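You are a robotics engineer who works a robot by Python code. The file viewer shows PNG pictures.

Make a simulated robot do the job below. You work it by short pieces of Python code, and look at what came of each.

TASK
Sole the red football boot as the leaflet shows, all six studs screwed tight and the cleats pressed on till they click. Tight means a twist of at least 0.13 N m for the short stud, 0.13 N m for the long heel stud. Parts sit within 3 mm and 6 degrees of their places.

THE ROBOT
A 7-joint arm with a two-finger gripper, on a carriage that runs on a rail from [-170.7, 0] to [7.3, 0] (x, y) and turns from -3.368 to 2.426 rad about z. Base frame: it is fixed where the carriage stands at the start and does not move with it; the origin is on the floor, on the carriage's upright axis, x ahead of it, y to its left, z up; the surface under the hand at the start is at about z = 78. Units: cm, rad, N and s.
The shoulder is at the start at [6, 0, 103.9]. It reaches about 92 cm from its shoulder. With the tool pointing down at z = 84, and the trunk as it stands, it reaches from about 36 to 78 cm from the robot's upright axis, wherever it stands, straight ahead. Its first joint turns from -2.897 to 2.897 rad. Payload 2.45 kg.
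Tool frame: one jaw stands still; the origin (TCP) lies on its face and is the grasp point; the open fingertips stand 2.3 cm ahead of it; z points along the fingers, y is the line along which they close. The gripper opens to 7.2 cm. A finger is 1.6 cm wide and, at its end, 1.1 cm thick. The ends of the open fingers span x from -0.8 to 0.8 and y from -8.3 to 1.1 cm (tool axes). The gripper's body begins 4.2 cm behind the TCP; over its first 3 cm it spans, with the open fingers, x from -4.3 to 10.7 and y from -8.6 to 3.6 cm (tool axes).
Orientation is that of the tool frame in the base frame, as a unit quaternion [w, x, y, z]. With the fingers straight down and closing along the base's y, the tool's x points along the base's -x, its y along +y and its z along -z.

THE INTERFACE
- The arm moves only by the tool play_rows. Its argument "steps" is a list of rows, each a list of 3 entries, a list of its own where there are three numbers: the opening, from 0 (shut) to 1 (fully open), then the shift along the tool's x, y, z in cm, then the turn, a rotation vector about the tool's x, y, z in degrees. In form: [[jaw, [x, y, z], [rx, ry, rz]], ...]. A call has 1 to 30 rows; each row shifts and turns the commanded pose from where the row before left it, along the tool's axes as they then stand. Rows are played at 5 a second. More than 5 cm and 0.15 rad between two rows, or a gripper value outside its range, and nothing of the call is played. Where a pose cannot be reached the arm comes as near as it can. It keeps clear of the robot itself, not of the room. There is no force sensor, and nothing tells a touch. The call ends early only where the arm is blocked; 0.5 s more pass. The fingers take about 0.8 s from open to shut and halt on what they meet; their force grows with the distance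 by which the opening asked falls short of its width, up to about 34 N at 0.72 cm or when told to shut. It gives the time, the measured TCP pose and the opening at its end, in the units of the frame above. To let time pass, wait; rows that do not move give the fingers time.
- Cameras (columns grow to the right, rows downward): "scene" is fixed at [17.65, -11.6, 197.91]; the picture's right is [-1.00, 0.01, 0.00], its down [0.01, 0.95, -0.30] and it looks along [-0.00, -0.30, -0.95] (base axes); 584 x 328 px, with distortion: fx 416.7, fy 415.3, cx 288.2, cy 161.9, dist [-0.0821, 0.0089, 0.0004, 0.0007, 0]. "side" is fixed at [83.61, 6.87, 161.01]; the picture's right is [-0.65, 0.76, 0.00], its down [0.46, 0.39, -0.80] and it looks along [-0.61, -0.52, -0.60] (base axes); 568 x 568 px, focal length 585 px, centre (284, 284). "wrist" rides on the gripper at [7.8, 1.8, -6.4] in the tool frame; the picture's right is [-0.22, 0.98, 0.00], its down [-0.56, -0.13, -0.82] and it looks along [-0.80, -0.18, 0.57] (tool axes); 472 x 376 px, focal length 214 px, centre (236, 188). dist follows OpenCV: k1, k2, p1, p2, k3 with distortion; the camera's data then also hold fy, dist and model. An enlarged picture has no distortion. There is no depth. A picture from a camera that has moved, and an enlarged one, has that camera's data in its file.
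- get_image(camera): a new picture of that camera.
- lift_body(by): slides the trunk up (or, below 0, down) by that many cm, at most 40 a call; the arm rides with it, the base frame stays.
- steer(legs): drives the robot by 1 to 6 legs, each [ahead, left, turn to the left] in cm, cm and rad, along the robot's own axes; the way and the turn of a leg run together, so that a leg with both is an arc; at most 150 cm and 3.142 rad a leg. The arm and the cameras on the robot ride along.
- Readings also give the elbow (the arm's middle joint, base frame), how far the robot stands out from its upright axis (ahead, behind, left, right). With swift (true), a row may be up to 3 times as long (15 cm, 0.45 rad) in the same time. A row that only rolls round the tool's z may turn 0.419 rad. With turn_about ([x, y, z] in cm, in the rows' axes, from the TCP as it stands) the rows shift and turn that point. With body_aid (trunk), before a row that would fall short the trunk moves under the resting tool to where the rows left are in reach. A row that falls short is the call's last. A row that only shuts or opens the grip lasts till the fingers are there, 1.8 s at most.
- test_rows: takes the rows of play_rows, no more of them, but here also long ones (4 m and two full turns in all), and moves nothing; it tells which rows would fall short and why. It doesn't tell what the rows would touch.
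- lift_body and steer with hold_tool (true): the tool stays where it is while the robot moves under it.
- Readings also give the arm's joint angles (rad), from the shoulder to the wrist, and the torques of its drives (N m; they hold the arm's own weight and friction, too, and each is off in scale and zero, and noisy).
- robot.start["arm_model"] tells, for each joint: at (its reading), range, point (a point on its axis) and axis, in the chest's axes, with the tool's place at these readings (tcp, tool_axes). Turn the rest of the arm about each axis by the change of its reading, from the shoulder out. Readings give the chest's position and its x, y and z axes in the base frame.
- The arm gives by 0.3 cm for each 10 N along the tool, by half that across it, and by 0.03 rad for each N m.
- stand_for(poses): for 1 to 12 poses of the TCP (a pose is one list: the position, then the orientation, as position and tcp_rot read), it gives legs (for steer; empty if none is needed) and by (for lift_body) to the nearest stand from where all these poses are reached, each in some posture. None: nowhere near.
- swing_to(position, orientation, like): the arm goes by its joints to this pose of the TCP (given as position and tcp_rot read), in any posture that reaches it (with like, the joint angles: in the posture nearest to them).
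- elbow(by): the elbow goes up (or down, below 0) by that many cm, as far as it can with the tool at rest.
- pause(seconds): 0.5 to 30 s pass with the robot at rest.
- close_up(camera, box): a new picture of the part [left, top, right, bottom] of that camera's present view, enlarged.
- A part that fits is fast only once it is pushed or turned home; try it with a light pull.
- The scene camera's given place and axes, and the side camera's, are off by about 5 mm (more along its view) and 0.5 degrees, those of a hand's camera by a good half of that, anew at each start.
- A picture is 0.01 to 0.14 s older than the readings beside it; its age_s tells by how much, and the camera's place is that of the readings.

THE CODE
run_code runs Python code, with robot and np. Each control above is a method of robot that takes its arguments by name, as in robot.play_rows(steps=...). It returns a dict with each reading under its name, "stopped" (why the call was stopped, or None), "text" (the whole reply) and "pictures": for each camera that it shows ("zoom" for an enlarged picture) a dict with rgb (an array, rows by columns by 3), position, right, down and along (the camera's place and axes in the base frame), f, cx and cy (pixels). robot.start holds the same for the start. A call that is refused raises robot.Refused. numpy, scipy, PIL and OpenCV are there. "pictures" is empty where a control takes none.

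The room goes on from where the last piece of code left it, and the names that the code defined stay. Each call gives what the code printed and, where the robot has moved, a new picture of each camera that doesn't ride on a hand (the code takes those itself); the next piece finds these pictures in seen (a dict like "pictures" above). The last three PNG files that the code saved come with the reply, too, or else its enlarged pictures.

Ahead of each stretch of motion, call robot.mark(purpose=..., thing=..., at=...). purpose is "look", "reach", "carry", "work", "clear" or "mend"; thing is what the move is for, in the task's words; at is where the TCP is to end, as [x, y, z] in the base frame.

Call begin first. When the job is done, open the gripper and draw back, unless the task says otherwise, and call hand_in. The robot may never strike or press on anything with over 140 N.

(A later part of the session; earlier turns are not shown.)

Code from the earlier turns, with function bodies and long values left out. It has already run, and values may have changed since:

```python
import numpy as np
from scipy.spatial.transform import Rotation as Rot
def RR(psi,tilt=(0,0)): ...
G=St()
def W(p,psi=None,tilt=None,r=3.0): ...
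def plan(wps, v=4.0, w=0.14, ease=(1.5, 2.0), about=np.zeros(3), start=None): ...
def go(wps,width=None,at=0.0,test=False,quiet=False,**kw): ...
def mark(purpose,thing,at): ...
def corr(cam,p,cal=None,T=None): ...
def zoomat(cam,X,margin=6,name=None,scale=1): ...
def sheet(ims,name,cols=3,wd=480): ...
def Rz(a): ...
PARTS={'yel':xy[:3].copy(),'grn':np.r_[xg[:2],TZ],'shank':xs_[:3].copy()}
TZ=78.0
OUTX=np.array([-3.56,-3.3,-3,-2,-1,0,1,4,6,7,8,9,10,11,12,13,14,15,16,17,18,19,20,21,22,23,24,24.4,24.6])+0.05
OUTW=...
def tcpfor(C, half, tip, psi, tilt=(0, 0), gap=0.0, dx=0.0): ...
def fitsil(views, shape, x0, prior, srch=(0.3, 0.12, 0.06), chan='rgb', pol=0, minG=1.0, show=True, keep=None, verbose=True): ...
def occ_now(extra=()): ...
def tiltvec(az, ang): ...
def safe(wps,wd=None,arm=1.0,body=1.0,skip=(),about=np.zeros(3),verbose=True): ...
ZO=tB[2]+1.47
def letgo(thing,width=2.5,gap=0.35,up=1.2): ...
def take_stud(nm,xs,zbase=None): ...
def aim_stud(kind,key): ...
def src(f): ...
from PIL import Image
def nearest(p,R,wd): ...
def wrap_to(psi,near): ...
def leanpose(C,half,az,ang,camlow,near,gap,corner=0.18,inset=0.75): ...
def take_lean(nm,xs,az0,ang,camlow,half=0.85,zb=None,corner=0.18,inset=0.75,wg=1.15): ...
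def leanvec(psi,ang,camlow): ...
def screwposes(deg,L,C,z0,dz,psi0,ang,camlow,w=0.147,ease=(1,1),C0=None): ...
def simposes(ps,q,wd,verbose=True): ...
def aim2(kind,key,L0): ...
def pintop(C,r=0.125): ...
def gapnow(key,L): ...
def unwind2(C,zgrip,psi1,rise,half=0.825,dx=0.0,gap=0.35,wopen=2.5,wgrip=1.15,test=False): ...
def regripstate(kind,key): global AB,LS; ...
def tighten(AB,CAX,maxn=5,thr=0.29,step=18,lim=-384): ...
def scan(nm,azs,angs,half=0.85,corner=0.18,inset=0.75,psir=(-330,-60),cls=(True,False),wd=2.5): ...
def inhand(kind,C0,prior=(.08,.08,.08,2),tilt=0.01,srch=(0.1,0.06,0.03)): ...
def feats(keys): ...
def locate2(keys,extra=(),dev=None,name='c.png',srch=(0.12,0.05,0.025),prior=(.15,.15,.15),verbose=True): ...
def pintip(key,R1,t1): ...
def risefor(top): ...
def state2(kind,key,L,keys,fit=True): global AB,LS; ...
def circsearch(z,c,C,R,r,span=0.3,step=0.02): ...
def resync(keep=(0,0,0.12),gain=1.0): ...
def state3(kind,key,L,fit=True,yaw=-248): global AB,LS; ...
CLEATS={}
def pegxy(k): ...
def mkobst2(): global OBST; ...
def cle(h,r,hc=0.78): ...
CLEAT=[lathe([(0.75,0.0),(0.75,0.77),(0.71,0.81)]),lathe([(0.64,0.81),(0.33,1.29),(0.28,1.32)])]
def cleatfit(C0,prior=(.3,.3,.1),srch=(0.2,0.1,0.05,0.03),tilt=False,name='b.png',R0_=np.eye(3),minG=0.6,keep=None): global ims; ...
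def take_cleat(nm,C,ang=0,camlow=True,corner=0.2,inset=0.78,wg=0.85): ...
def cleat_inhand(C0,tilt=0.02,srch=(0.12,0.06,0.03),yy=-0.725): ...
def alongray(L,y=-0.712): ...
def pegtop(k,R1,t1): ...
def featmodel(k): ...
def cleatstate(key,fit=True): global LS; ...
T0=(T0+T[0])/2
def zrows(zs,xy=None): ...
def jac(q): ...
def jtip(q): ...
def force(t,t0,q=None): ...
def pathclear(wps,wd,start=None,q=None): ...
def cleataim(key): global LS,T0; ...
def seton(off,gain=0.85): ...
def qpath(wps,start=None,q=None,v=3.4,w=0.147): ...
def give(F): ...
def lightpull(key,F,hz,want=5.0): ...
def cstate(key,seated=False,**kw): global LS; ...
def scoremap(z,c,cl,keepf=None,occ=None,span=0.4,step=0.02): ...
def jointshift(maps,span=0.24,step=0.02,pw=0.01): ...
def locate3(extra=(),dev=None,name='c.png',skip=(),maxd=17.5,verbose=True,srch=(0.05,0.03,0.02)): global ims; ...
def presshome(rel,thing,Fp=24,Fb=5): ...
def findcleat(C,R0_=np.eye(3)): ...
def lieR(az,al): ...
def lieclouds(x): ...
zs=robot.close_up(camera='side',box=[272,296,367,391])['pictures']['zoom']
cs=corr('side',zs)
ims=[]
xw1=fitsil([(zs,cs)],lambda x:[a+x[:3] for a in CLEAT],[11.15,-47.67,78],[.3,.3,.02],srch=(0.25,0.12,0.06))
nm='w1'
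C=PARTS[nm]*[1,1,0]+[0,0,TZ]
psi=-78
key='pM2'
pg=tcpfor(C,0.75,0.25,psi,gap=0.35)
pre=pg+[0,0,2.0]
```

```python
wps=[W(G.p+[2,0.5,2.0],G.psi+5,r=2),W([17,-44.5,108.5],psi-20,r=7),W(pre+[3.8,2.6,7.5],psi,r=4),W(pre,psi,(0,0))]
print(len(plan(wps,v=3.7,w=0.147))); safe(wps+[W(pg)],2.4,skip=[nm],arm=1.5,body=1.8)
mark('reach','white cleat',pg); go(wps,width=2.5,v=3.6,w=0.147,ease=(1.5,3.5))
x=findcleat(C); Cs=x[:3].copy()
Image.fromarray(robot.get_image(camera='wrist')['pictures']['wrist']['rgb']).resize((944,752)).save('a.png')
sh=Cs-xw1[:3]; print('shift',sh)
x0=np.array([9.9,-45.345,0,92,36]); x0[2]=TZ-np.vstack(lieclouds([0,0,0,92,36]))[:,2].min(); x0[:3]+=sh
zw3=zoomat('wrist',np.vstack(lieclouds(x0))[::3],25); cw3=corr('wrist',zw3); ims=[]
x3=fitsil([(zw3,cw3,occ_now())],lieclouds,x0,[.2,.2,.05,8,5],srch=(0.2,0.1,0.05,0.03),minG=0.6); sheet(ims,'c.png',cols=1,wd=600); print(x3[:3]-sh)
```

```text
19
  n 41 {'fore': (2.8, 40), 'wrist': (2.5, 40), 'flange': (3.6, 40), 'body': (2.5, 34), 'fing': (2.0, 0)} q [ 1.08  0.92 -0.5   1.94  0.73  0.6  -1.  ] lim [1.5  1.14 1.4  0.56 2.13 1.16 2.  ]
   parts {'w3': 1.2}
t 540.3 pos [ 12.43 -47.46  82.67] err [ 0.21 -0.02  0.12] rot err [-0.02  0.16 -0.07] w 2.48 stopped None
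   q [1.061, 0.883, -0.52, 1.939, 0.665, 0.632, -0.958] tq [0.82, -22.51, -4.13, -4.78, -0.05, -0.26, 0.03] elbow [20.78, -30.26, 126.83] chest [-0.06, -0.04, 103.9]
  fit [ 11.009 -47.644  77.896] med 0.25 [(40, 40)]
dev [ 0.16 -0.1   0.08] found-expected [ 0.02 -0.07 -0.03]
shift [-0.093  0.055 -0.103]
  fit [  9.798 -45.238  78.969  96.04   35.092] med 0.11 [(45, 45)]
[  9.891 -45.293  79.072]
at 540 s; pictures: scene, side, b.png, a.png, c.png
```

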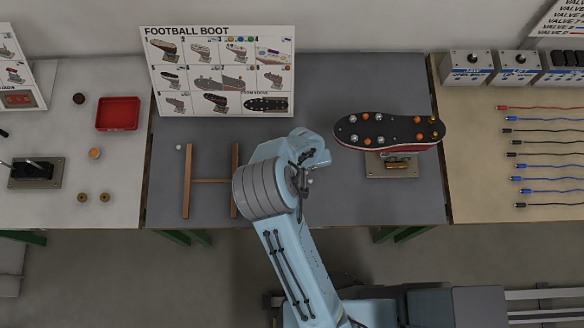

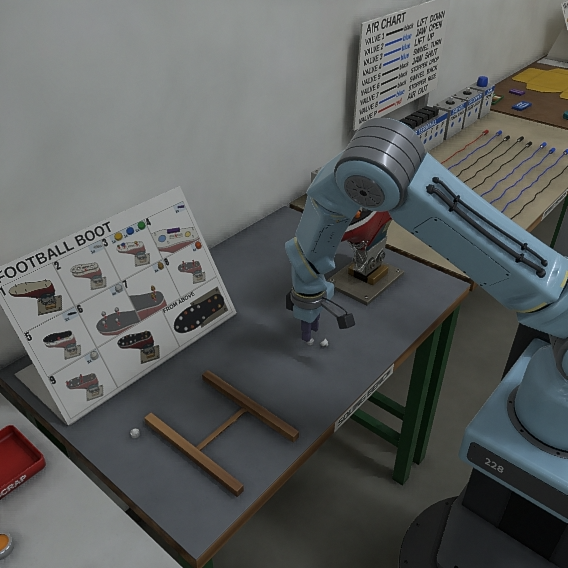

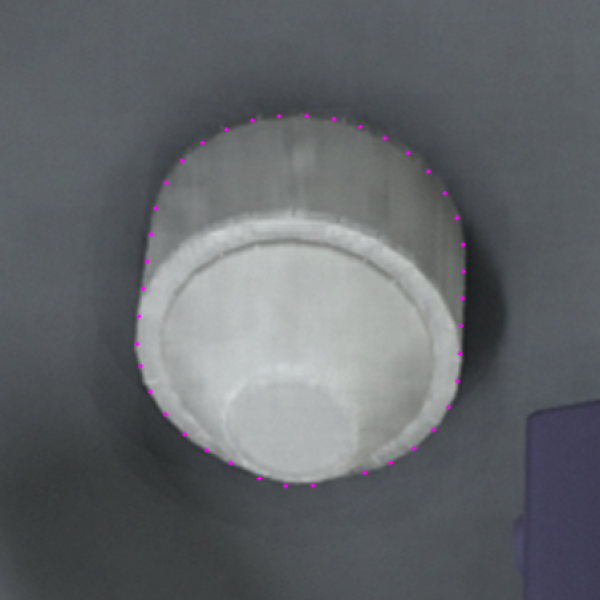

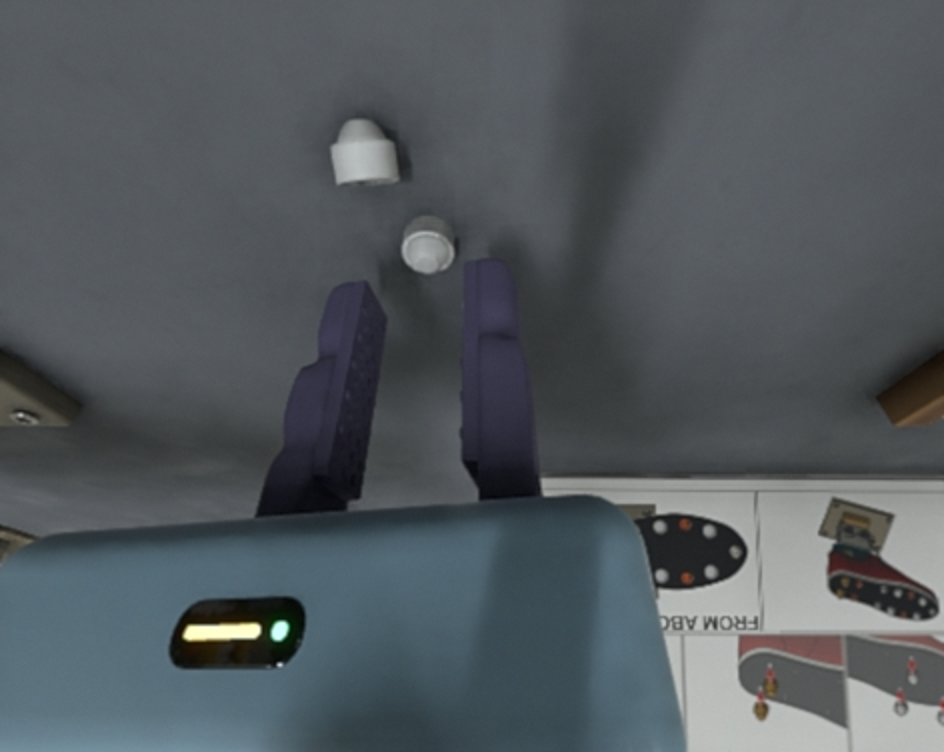

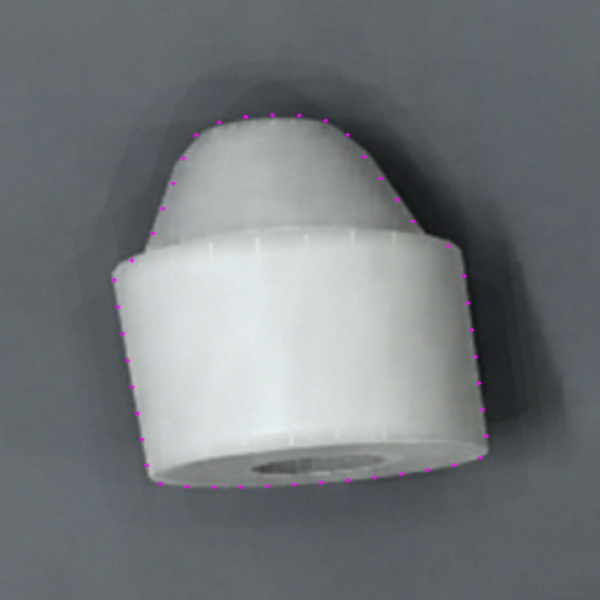

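```python
W3=np.r_[x3[:3]-sh,x3[3:]]
take_cleat(nm,Cs,corner=0.22,wg=0.7); LS,x=cleat_inhand(Cs,yy=-0.70,tilt=0.004)
assert 1.2<G.last['width']<1.5 and abs(LS[0])<0.3 and 2.35<LS[2]<2.85
LS=(LS+alongray(LS,-0.70))/2
SKIPPEG=key; mkobst2()
p1=-35; ph=np.r_[pegxy(key),ZO+1.5]-RR(p1)@LS; pg=G.p.copy()
w2=[W(pg+[0.2,0,3],r=1.5),W(pg+[3.8,2.0,9],r=4),W([16,-46,108.8],G.psi+12,r=6),W(ph+[1.5,0.3,2.4],p1,r=2.5),W(ph,p1,(0,0))]
q=safe(w2,arm=1.5,body=1.5); print(len(plan(w2,v=3.7,w=0.147,ease=(2,3.5))))
mark('carry','white cleat',ph-[0,0,1.5]); go(w2,v=3.7,w=0.147,ease=(2,3.5))
L0=LS.copy(); off=cleataim(key); print(L0,LS,alongray(LS,-0.69))
```

```text
t 542.2 pos [ 11.77 -47.67  80.53] err [-0.09 -0.21  0.11] rot err [ 0.    0.   -0.07] w 1.33 stopped None
   q [1.096, 0.92, -0.48, 1.932, 0.709, 0.585, -0.981] tq [0.4, -23.28, -4.24, -5.03, -0.12, -0.18, 0.11] elbow [20.06, -31.46, 125.93] chest [-0.06, -0.04, 103.9]
  fit [ 11.146 -47.724  77.772  -0.      0.   ] med 0.22 [(16, 40)]
in tool [-0.104 -0.751  2.644] [-0.     0.014]
  n 37 {'fore': (2.6, 0), 'wrist': (2.2, 0), 'flange': (3.4, 0), 'body': (2.2, 5), 'fing': (1.6, 36)} q [ 1.49  0.64 -0.59  1.48 -0.01  1.34 -1.91] lim [1.38 1.17 1.79 0.58 2.18 1.48 1.1 ]
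   parts {'w3': 1.2}
18
t 546.3 pos [ -9.23 -53.53 106.2 ] err [0.09 0.06 0.01] rot err [ 0.18 -0.18 -0.28] w 1.33 stopped None
   q [1.477, 0.641, -0.602, 1.477, 0.002, 1.354, -1.913] tq [0.09, -22.7, -3.8, -8.99, -0.12, -0.25, 0.15] elbow [6.45, -27.03, 134.77] chest [-0.06, -0.04, 103.91]
  fit [ -9.734 -54.129 103.653   0.      0.   ] med 0.08 [(16, 41)]
in tool [ 0.027 -0.69   2.536] [0.002 0.006]
   {'midNear': array([ 0.016, -0.001]), 'pH2': array([-0.  , -0.03]), 'pM1': array([ 0.   , -0.006]), 'pM2': array([ 0.009, -0.012]), 'pF1': array([0.07, 0.  ]), 'pF2': array([ 0.062, -0.031])}
  feats ['midNear', 'pH2', 'pM1', 'pM2', 'pF1', 'pF2'] res [0.5 0.8 0.6 1.  1.7 0.4] shift [-0.11   0.007 -0.041] dev [ 0.1  -0.01  0.07]
peg [ -9.822 -54.193 102.591] cleat-seat [0.089 0.065 1.563]
[-0.025 -0.726  2.554] [ 0.027 -0.69   2.536] [ 0.028 -0.69   2.534]
at 546 s; pictures: scene, side, b.png, c.png
```

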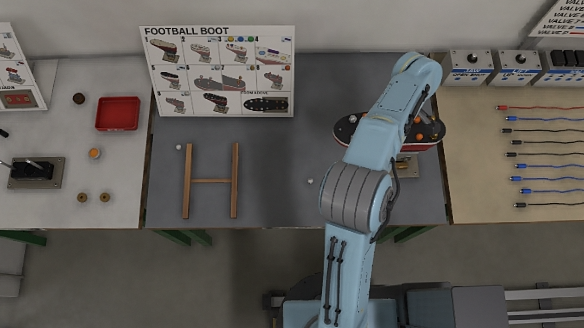

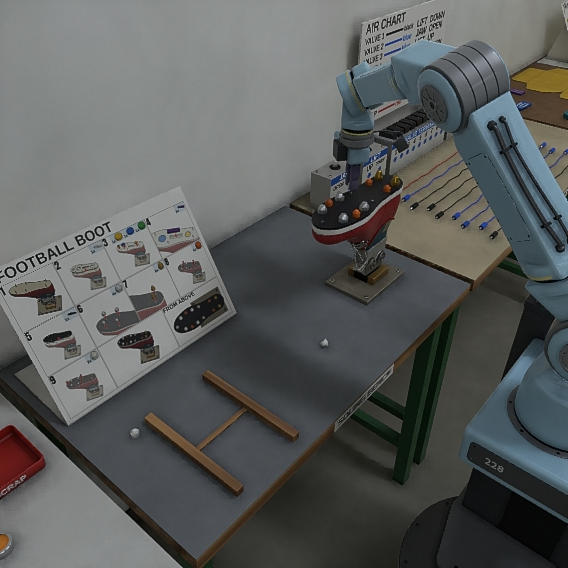

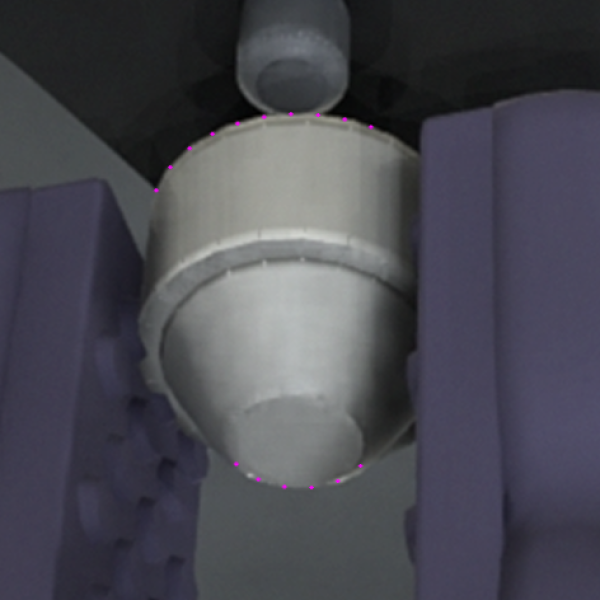

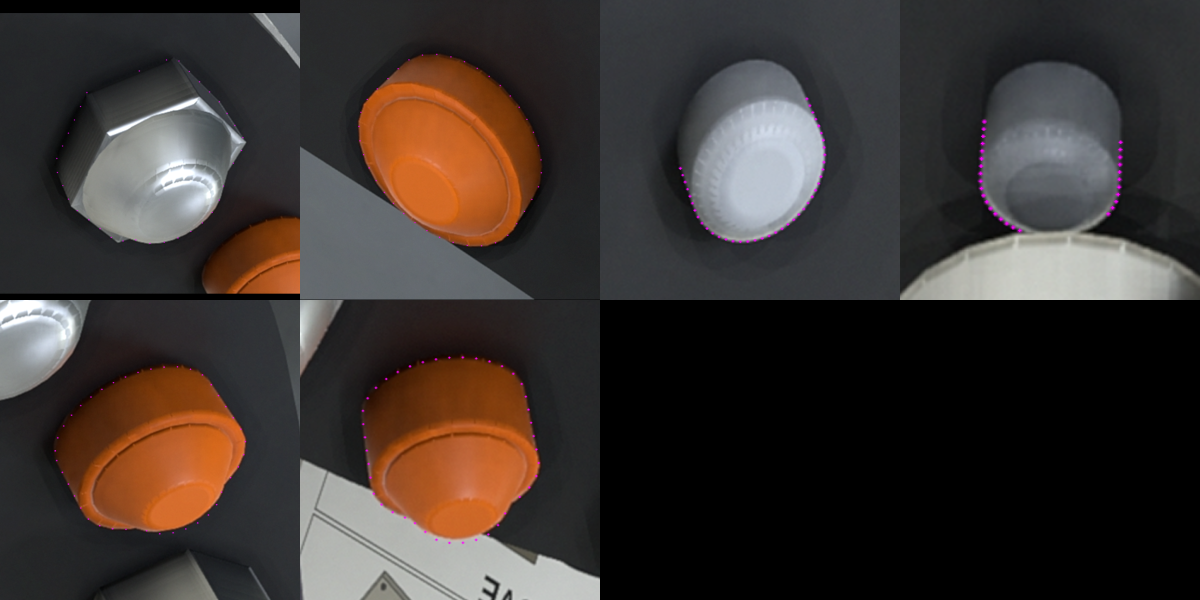

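```python
seton(off,gain=0.75); rel,L1,F,hz=cstate(key)
assert np.abs(rel[:2]).max()<0.11 and rel[2]<0.3
presshome(rel,'white cleat',Fp=25); rel,L1,F,hz=cstate(key)
```

```text
feats ['midNear', 'pH2', 'pM1', 'pF1', 'pF2'] res [0.8 0.6 1.1 1.8 0.3] shift [-0.065  0.069 -0.07 ] dev [ 0.06 -0.08  0.08]
  fit [ -9.8   -54.177 102.117  -0.      0.   ] med 0.12 [(16, 41)]
in tool [ 0.027 -0.688  2.53 ] [-0.007  0.017]
  cleat-seat [-0.019 -0.048  0.053]  (old L) [-0.021 -0.05   0.047] F (-0.7, array([-0.5, -0.1, -0.8])) hand z 2.585
  feats ['toeNear', 'midNear', 'pH2', 'pM1', 'pF1', 'pF2'] res [2.3 0.3 0.5 1.1 2.5 0.7] shift [-0.106  0.077 -0.172] dev [ 0.1  -0.07  0.2 ]
  fit [ -9.734 -54.239 101.845  -0.      0.   ] med 0.37 [(15, 41)]
in tool [-0.069 -0.725  2.601] [-0.007  0.004]
  cleat-seat [ 0.084 -0.114 -0.132]  (old L) [ 0.026 -0.03  -0.066] F (-2.1, array([-0.5,  0.4, -2.1])) hand z 2.471
at 549 s; pictures: scene, side, c.png, b.png
```

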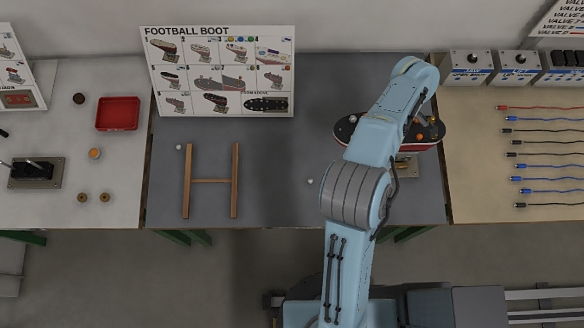

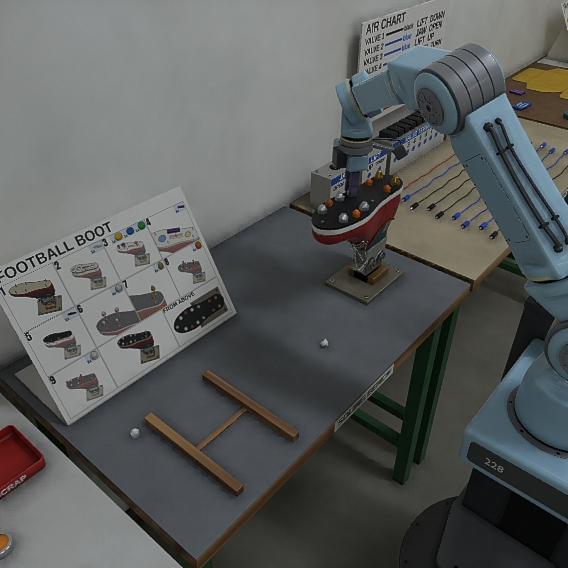

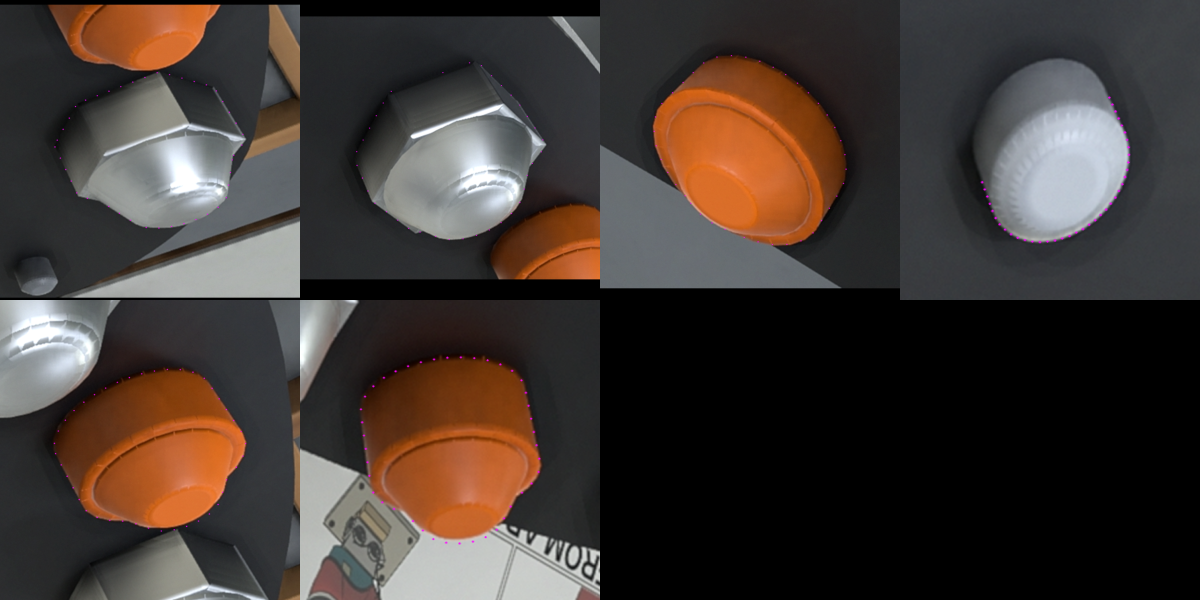

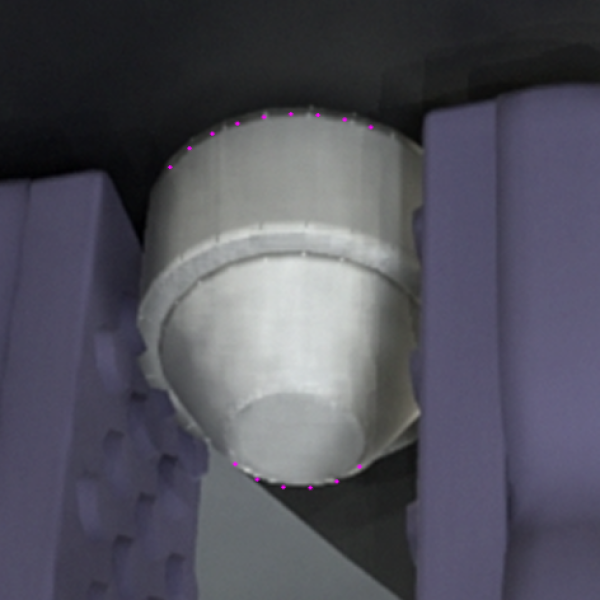

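```python
LS=np.array([0.02,-0.69,2.47]); rel,F1,rose=lightpull(key,F,hz,want=5.5)
```

```text
feats ['toeNear', 'midNear', 'pH2', 'pM1', 'pF1', 'pF2'] res [2.4 0.2 0.4 0.9 3.  0.5] shift [-0.098  0.079  0.058] dev [ 0.09 -0.07 -0.04]
  fit [ -9.728 -54.234 102.066  -0.      0.   ] med 0.28 [(15, 41)]
in tool [-0.074 -0.726  2.606] [-0.006  0.002]
  cleat-seat [ 0.088 -0.116 -0.135]  (old L) [ 0.031 -0.033  0.001] F (3.2, array([-0.2,  1.4,  3.6])) hand z 2.474
pull [0.   0.   0.23] hand rose 0.003 F 3.2
at 549 s; pictures: scene, side, c.png, b.png
```

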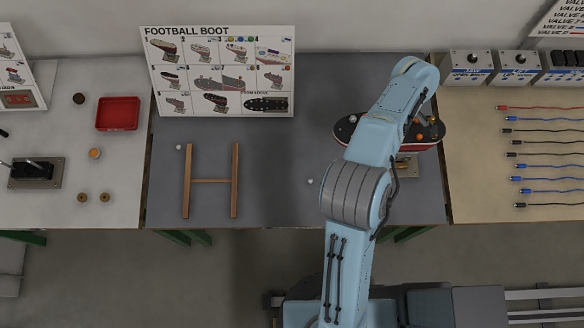

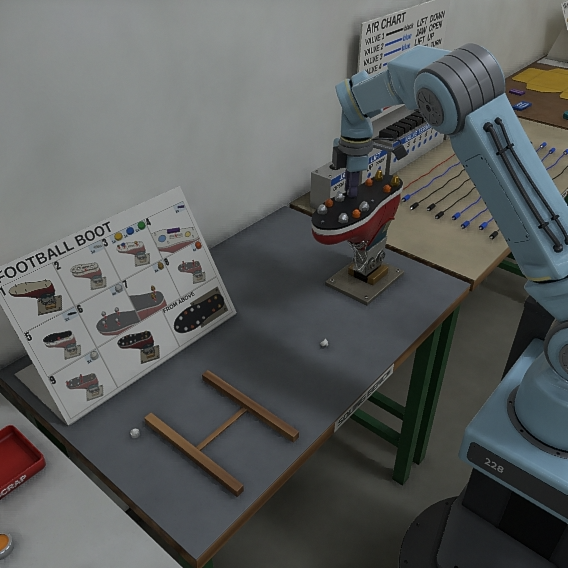

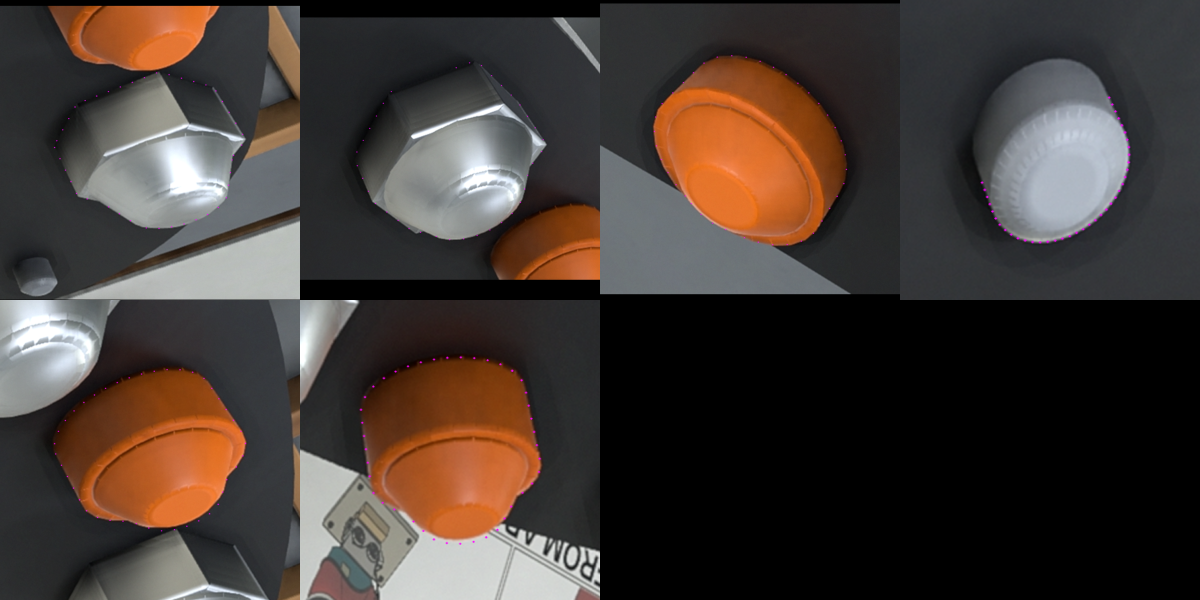

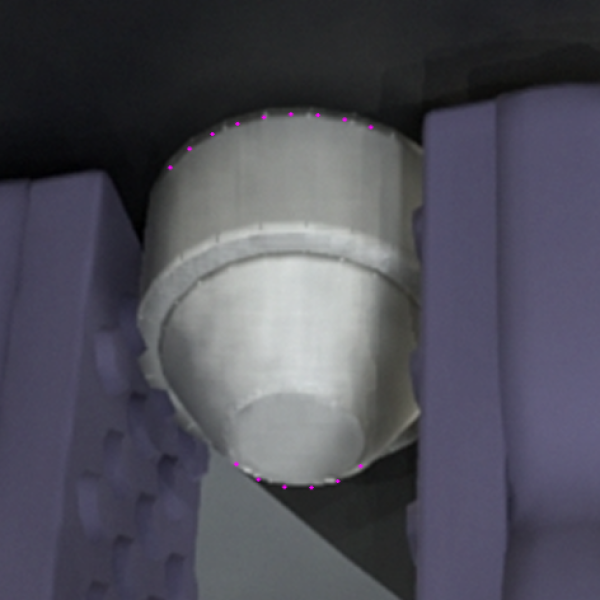

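```python
letgo('white cleat',width=2.2,gap=0.35,up=1.7)
CLEATS[key]='w'; SKIPPEG=None; mkobst2(); print(force(G.last['joint torques'],T0)); resync(keep=(0,0,0.0),gain=0.7)
nm='w2'; C=PARTS[nm]*[1,1,0]+[0,0,TZ]; key='pM1'
for psi in (-35,-20,0):
    pg=tcpfor(C,0.75,0.25,psi,gap=0.35); pre=pg+[0,0,1.9]
    wps=[W(G.p+[2,0.3,2.2],G.psi,r=2),W([20,-51,108],psi,r=12),W(pre+[-3,2.5,9],psi,r=6),W(pre,psi,(0,0))]
    print(psi,len(plan(wps,v=3.8,w=0.147)))
    try: safe(wps+[W(pg)],2.5,skip=[nm],arm=1.5,body=1.5)
    except Exception as e: print(e)
```

```text
(0.2, array([-0.5, -0.1,  0.1]))
resync [ 0.02 -0.08 -0.03]
-35 21
  n 49 {'body': (5.3, 48), 'fing': (1.3, 47)} q [ 0.74  1.36 -0.49  0.72  0.15  1.36 -0.87] lim [1.41 0.7  1.95 0.68 2.71 1.48 1.11]
   parts {}
-20 21
  n 49 {'body': (5.2, 48), 'fing': (1.7, 0)} q [ 0.76  1.34 -0.43  0.75  0.09  1.32 -1.1 ] lim [1.41 0.72 1.96 0.71 2.77 1.48 1.11]
   parts {}
0 21
  n 49 {'body': (5.3, 48), 'fing': (1.7, 0)} q [ 0.78  1.32 -0.34  0.78  0.02  1.29 -1.41] lim [1.41 0.74 1.96 0.74 2.76 1.48 1.11]
   parts {}
at 551 s; pictures: scene, side
```

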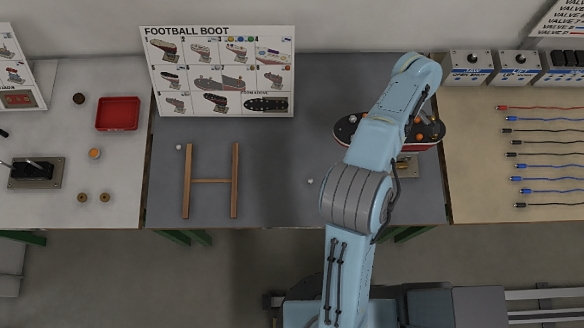

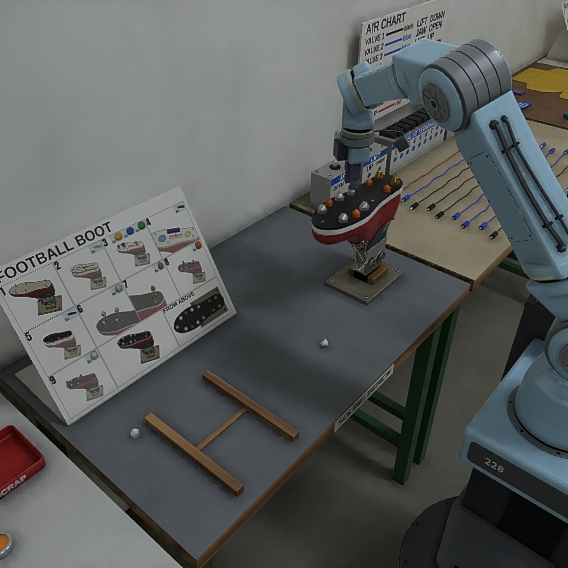

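```python
psi=-18
pg=tcpfor(C,0.75,0.25,psi,gap=0.35); pre=pg+[0,0,2.0]
wps=[W(G.p+[2,0.3,2.2],G.psi,r=2),W([20,-51,108],psi,r=12),W(pre+[-2.5,2.5,9],psi,r=6),W(pre,psi,(0,0))]
safe(wps+[W(pg)],2.5,skip=[nm],arm=1.5,body=1.5,verbose=False)
mark('reach','white cleat',pg); go(wps,width=2.5,v=3.8,w=0.147,ease=(1.5,3.5))
x=findcleat(C); Cs=x[:3].copy()
```

```text
t 555.4 pos [ 50.03 -55.2   82.46] err [-0.11 -0.08 -0.09] rot err [ 0.13  0.1  -0.3 ] w 2.52 stopped None
   q [0.768, 1.311, -0.407, 0.745, 0.049, 1.356, -1.131] tq [0.3, -32.83, -2.61, -8.65, -0.05, -0.25, 0.11] elbow [33.82, -29.17, 111.06] chest [-0.05, -0.05, 103.94]
  fit [ 49.888 -56.174  77.915] med 0.2 [(39, 40)]
dev [-0.06 -0.13 -0.03] found-expected [ 0.02 -0.14 -0.11]
at 555 s; pictures: scene, side, b.png
```

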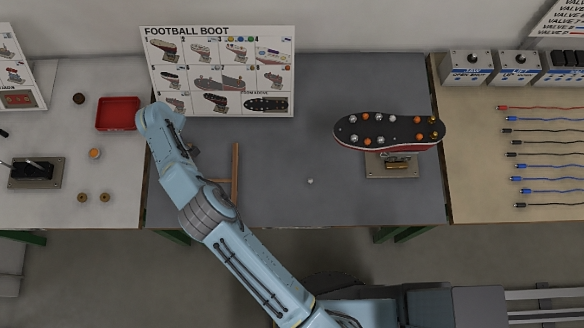

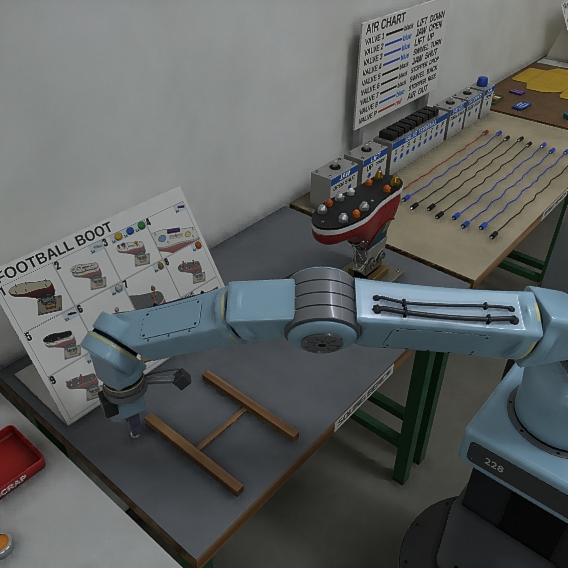

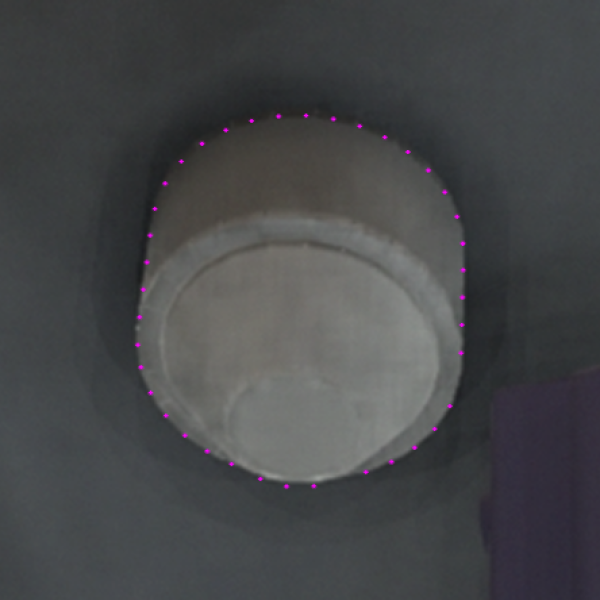

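```python
take_cleat(nm,Cs,corner=0.25,wg=0.7); LS,x=cleat_inhand(Cs,yy=-0.70,tilt=0.004)
assert 1.2<G.last['width']<1.5 and abs(LS[0])<0.3 and 2.35<LS[2]<2.9
LS=(LS+alongray(LS,-0.70))/2
SKIPPEG=key; mkobst2()
p1=-18; ph=np.r_[pegxy(key),ZO+1.5]-RR(p1)@LS; pg=G.p.copy()
w2=[W(pg+[0,0.3,4.5],r=2),W(pg+[-7,3,14],r=6),W([18,-49,109],p1,r=8),W(ph+[1.5,0,2.4],p1,r=2.5),W(ph,p1,(0,0))]
q=safe(w2,arm=1.5,body=1.5); print(len(plan(w2,v=3.8,w=0.147,ease=(2,3.5))))
mark('carry','white cleat',ph-[0,0,1.5]); go(w2,v=3.7,w=0.147,ease=(2,3.5))
L0=LS.copy(); off=cleataim(key); print(L0,LS,alongray(LS,-0.69))
```

```text
t 557.2 pos [ 50.12 -55.51  80.61] err [-0.04 -0.16  0.15] rot err [ 0.13  0.1  -0.19] w 1.33 stopped None
   q [0.777, 1.353, -0.4, 0.714, 0.056, 1.34, -1.121] tq [0.39, -32.08, -2.76, -8.99, -0.15, -0.18, 0.09] elbow [33.62, -29.58, 109.18] chest [-0.06, -0.04, 103.94]
  fit [ 49.994 -56.102  77.812  -0.      0.   ] med 0.4 [(16, 41)]
in tool [-0.089 -0.774  2.651] [-0.011  0.008]
  n 50 {'body': (5.7, 0), 'fing': (1.7, 49)} q [ 1.49  0.51 -0.55  1.69 -0.03  1.21 -2.17] lim [1.37 0.74 2.01 0.71 2.76 1.5  0.84]
   parts {}
23
t 562.1 pos [ -9.5  -48.09 106.16] err [-0.02  0.01  0.  ] rot err [ 0.13  0.1  -0.19] w 1.33 stopped None
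   q [1.489, 0.508, -0.564, 1.689, -0.031, 1.216, -2.169] tq [0.03, -20.37, -2.72, -8.71, -0.01, -0.27, 0.13] elbow [5.62, -22.47, 137.99] chest [-0.07, -0.03, 103.88]
  fit [ -9.753 -48.758 103.627  -0.      0.   ] med 0.08 [(16, 41)]
in tool [ 0.047 -0.711  2.531] [-0.001  0.002]
   {'pH2': array([ 0.   , -0.018]), 'pM2': array([ 0.028, -0.024])}
  feats ['pH2', 'pM2'] res [0.1 0.1] shift [ 0.085 -0.05  -0.025] dev [-0.09  0.07  0.07]
peg [ -9.646 -48.847 102.614] cleat-seat [-0.107  0.089  1.513]
[ 0.025 -0.737  2.521] [ 0.047 -0.711  2.531] [ 0.113 -0.69   2.455]
at 562 s; pictures: scene, side, b.png, c.png
```

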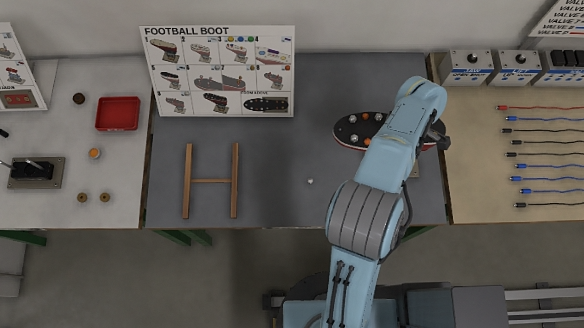

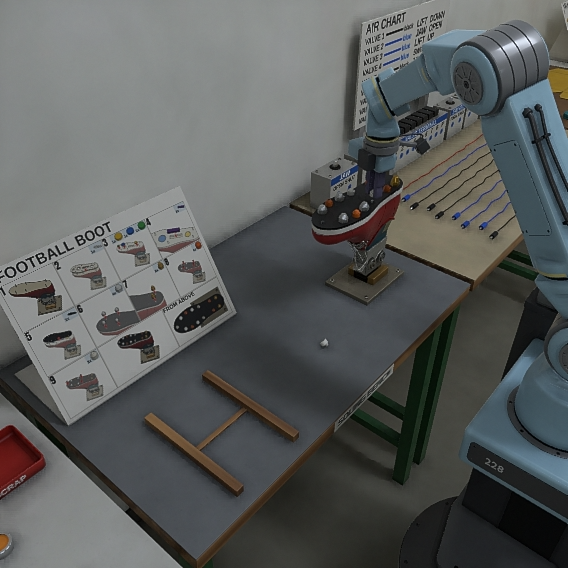

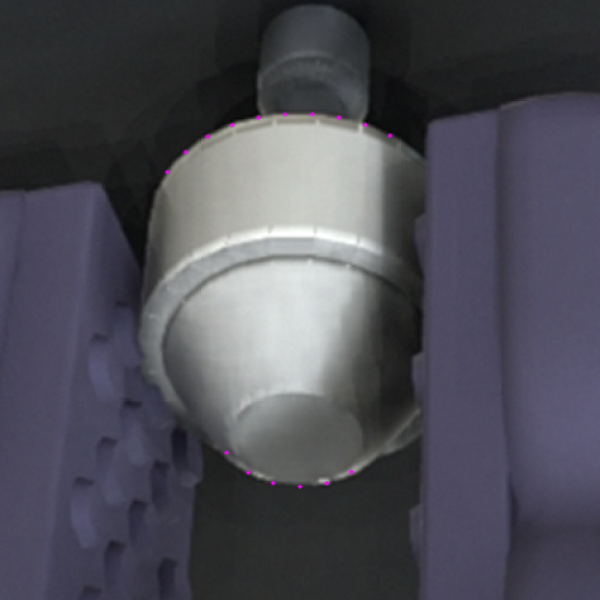

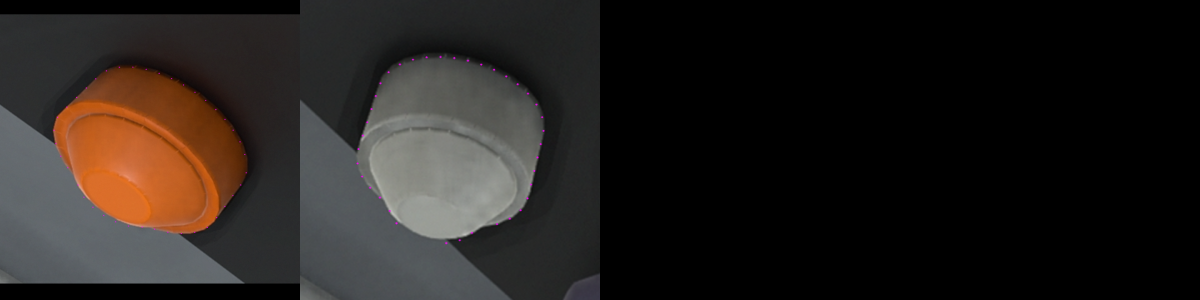

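```python
seton(off,gain=0.8); rel,L1,F,hz=cstate(key)
assert np.abs(rel[:2]).max()<0.12 and rel[2]<0.3
presshome(rel,'white cleat',Fp=25); rel,L1,F,hz=cstate(key)
```

```text
feats ['pH1', 'pH2', 'pM2', 'pF1'] res [0.3 0.7 1.5 0.5] shift [ 0.023 -0.046 -0.098] dev [-0.02  0.05  0.13]
  fit [ -9.659 -48.836 102.127   0.     -0.   ] med 0.1 [(16, 41)]
in tool [ 0.037 -0.716  2.538] [ 0.003 -0.005]
  cleat-seat [0.052 0.006 0.084]  (old L) [0.044 0.013 0.091] F (-1.2, array([-0.2, -0.7, -1.5])) hand z 2.623
  feats ['pH1', 'pH2', 'pM2', 'pF1'] res [0.3 0.3 0.2 0.1] shift [ 0.04  -0.047 -0.227] dev [-0.04  0.06  0.25]
  fit [ -9.587 -48.917 101.789  -0.     -0.   ] med 0.35 [(16, 41)]
in tool [-0.09  -0.752  2.643] [-0.005 -0.003]
  cleat-seat [ 0.107 -0.075 -0.128]  (old L) [-0.01   0.007 -0.015] F (-3.4, array([ 1.7, -0.1, -2.9])) hand z 2.516
at 565 s; pictures: scene, side, c.png, b.png
```

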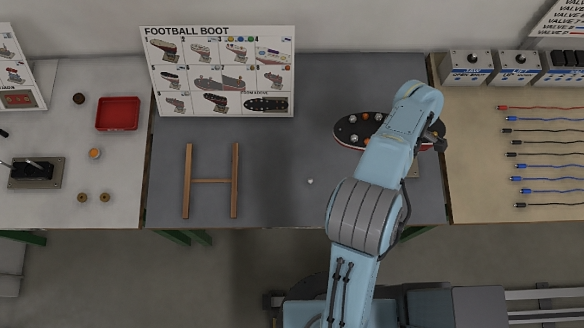

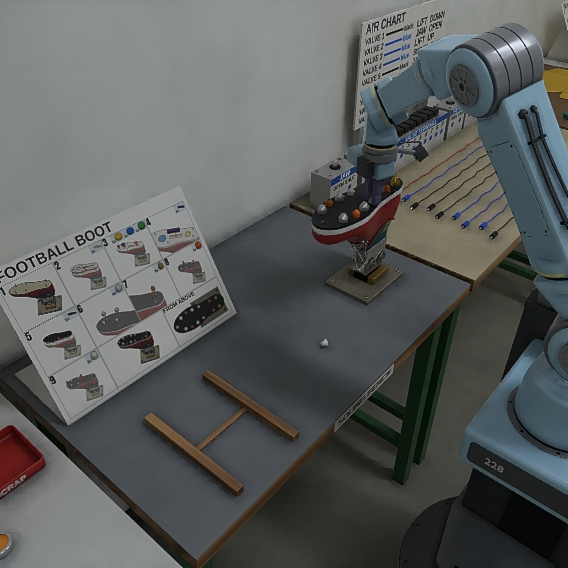

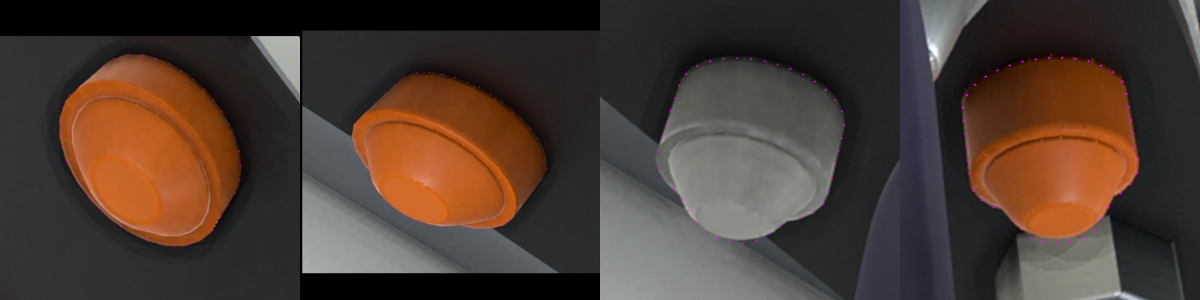

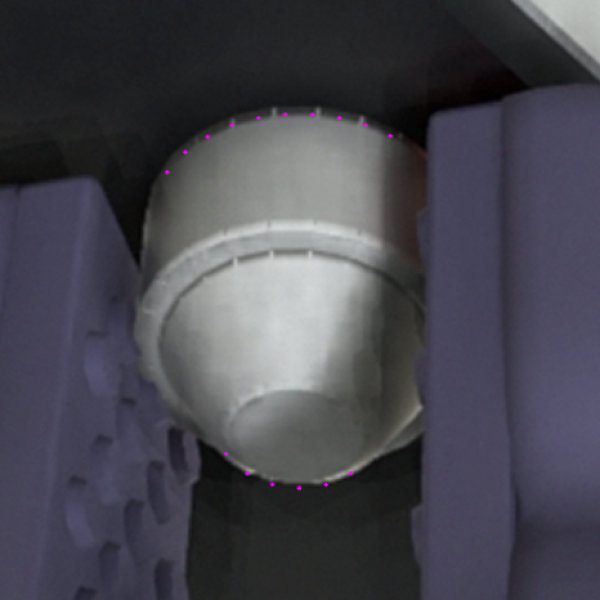

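```python
rel,F1,rose=lightpull(key,F,hz,want=6.0)
```

```text
feats ['pH1', 'pH2', 'pM2', 'pF1'] res [0.5 0.8 1.1 0.5] shift [ 0.045 -0.033  0.067] dev [-0.05  0.03 -0.05]
  fit [ -9.604 -48.918 102.084  -0.      0.   ] med 0.29 [(17, 41)]
in tool [-0.07  -0.765  2.629] [-0.012  0.008]
  cleat-seat [ 0.085 -0.089 -0.124]  (old L) [-0.009 -0.002 -0.026] F (4.3, array([2.2, 0.7, 5.2])) hand z 2.507
pull [0.   0.   0.28] hand rose -0.009 F 4.3
at 566 s; pictures: scene, side, c.png, b.png
```

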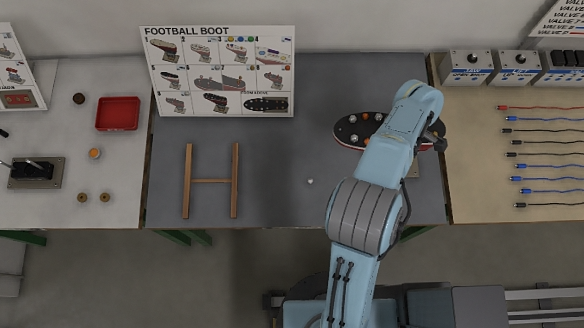

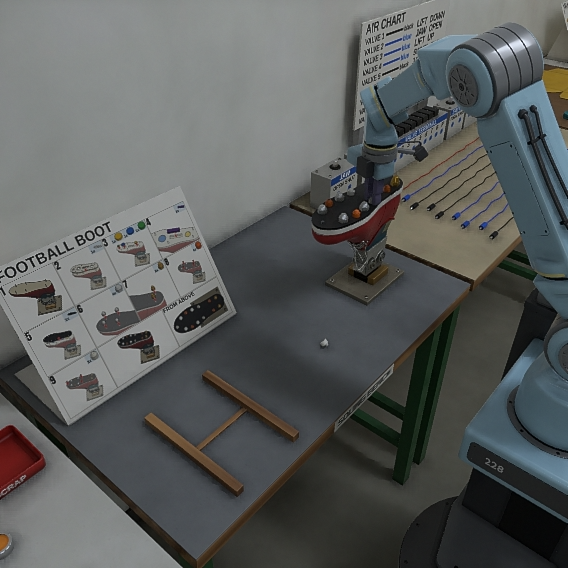

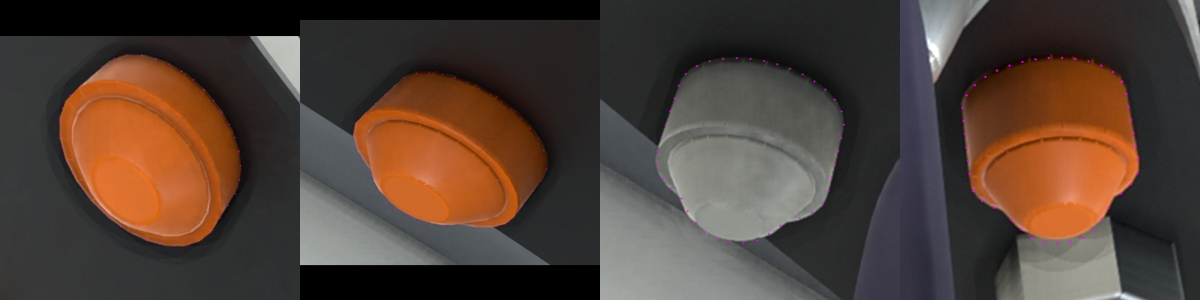

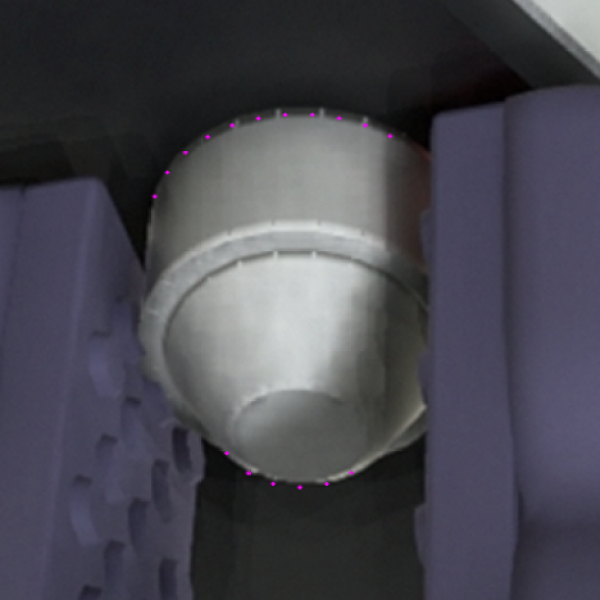

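```python
letgo('white cleat',width=2.2,gap=0.35,up=1.7)
CLEATS[key]='w'; SKIPPEG=None; mkobst2(); print(force(G.last['joint torques'],T0)); resync(keep=(0,0,0.0),gain=0.7)
print(np.c_[OUTX,OUTW][-8:], W3)
def liegrasp(X,beta,d=0.28,corner=0.07,gap=0.06,ztab=TZ):
    a=lieR(X[3],X[4])[:,2]; M=X[:3]+a*0.39; psi=wrap_to(X[3]-180,-84); tl=tiltvec(X[3],beta); R=RR(psi,tl); b=np.radians(beta)
    u=(M[2]-ztab-corner-d*np.cos(b))/np.sin(b); LM=np.array([0.8-u,-0.75-gap,2.33-d])
    return M-R@LM,psi,tl,R.T@a,LM-0.39*(R.T@a)
for beta in (28,31,33,35):
    pg,psi,tl,at,Lb=liegrasp(W3,beta); pre=pg-RR(psi,tl)[:,2]*2.2
    wps=[W(G.p+[2,0.8,2.2],G.psi-4,r=2),W([15,-43,107.5],psi+15,tl*0.3,r=7),W(pre+[4,2.5,9],psi,tl*0.9,r=5),W(pre,psi,tl)]
    print(beta,np.round(at,2),np.round(Lb,2),len(plan(wps,v=3.4,w=0.147)))
    try: safe(wps+[W(pg)],2.5,skip=['w3'])
    except Exception as e: print(e)
```

```text
(-1.4, array([-1. , -0.8, -2.1]))
resync [0.06 0.03 0.12]
@functools.lru_cache(None)
[[19.05  4.34]
 [20.05  4.09]
 [21.05  3.79]
 [22.05  3.4 ]
 [23.05  2.73]
 [24.05  1.65]
 [24.45  0.9 ]
 [24.65  0.  ]] [  9.891 -45.293  79.072  96.04   35.092]
28 [0.99 0.   0.12] [-0.72 -0.81  2.  ] 17
  n 35 {'body': (3.1, 34), 'fing': (1.8, 0)} q [ 1.85  0.88  0.46  2.35  0.68 -0.69 -0.48] lim [1.   1.18 1.79 0.14 1.87 1.62 0.89]
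   parts {}
31 [1.   0.   0.07] [-0.63 -0.81  2.02] 17
  n 35 {'body': (2.6, 34), 'fing': (1.8, 0)} q [ 1.86  0.9   0.46  2.37  0.63 -0.78 -0.4 ] lim [1.   1.16 1.79 0.11 1.89 1.62 0.89]
   parts {}
33 [1.   0.   0.04] [-0.59 -0.81  2.04] 17
  n 35 {'body': (2.2, 34), 'fing': (1.8, 0)} q [ 1.86  0.91  0.46  2.38  0.6  -0.84 -0.35] lim [1.   1.15 1.79 0.09 1.91 1.62 0.89]
   parts {}
35 [1. 0. 0.] [-0.55 -0.81  2.05] 17
  n 35 {'flange': (5.8, 34), 'body': (1.8, 34), 'fing': (1.8, 0)} q [ 1.86  0.92  0.46  2.4   0.58 -0.91 -0.3 ] lim [1.   1.14 1.79 0.08 1.92 1.62 0.89]
   parts {}
at 567 s; pictures: scene, side
```

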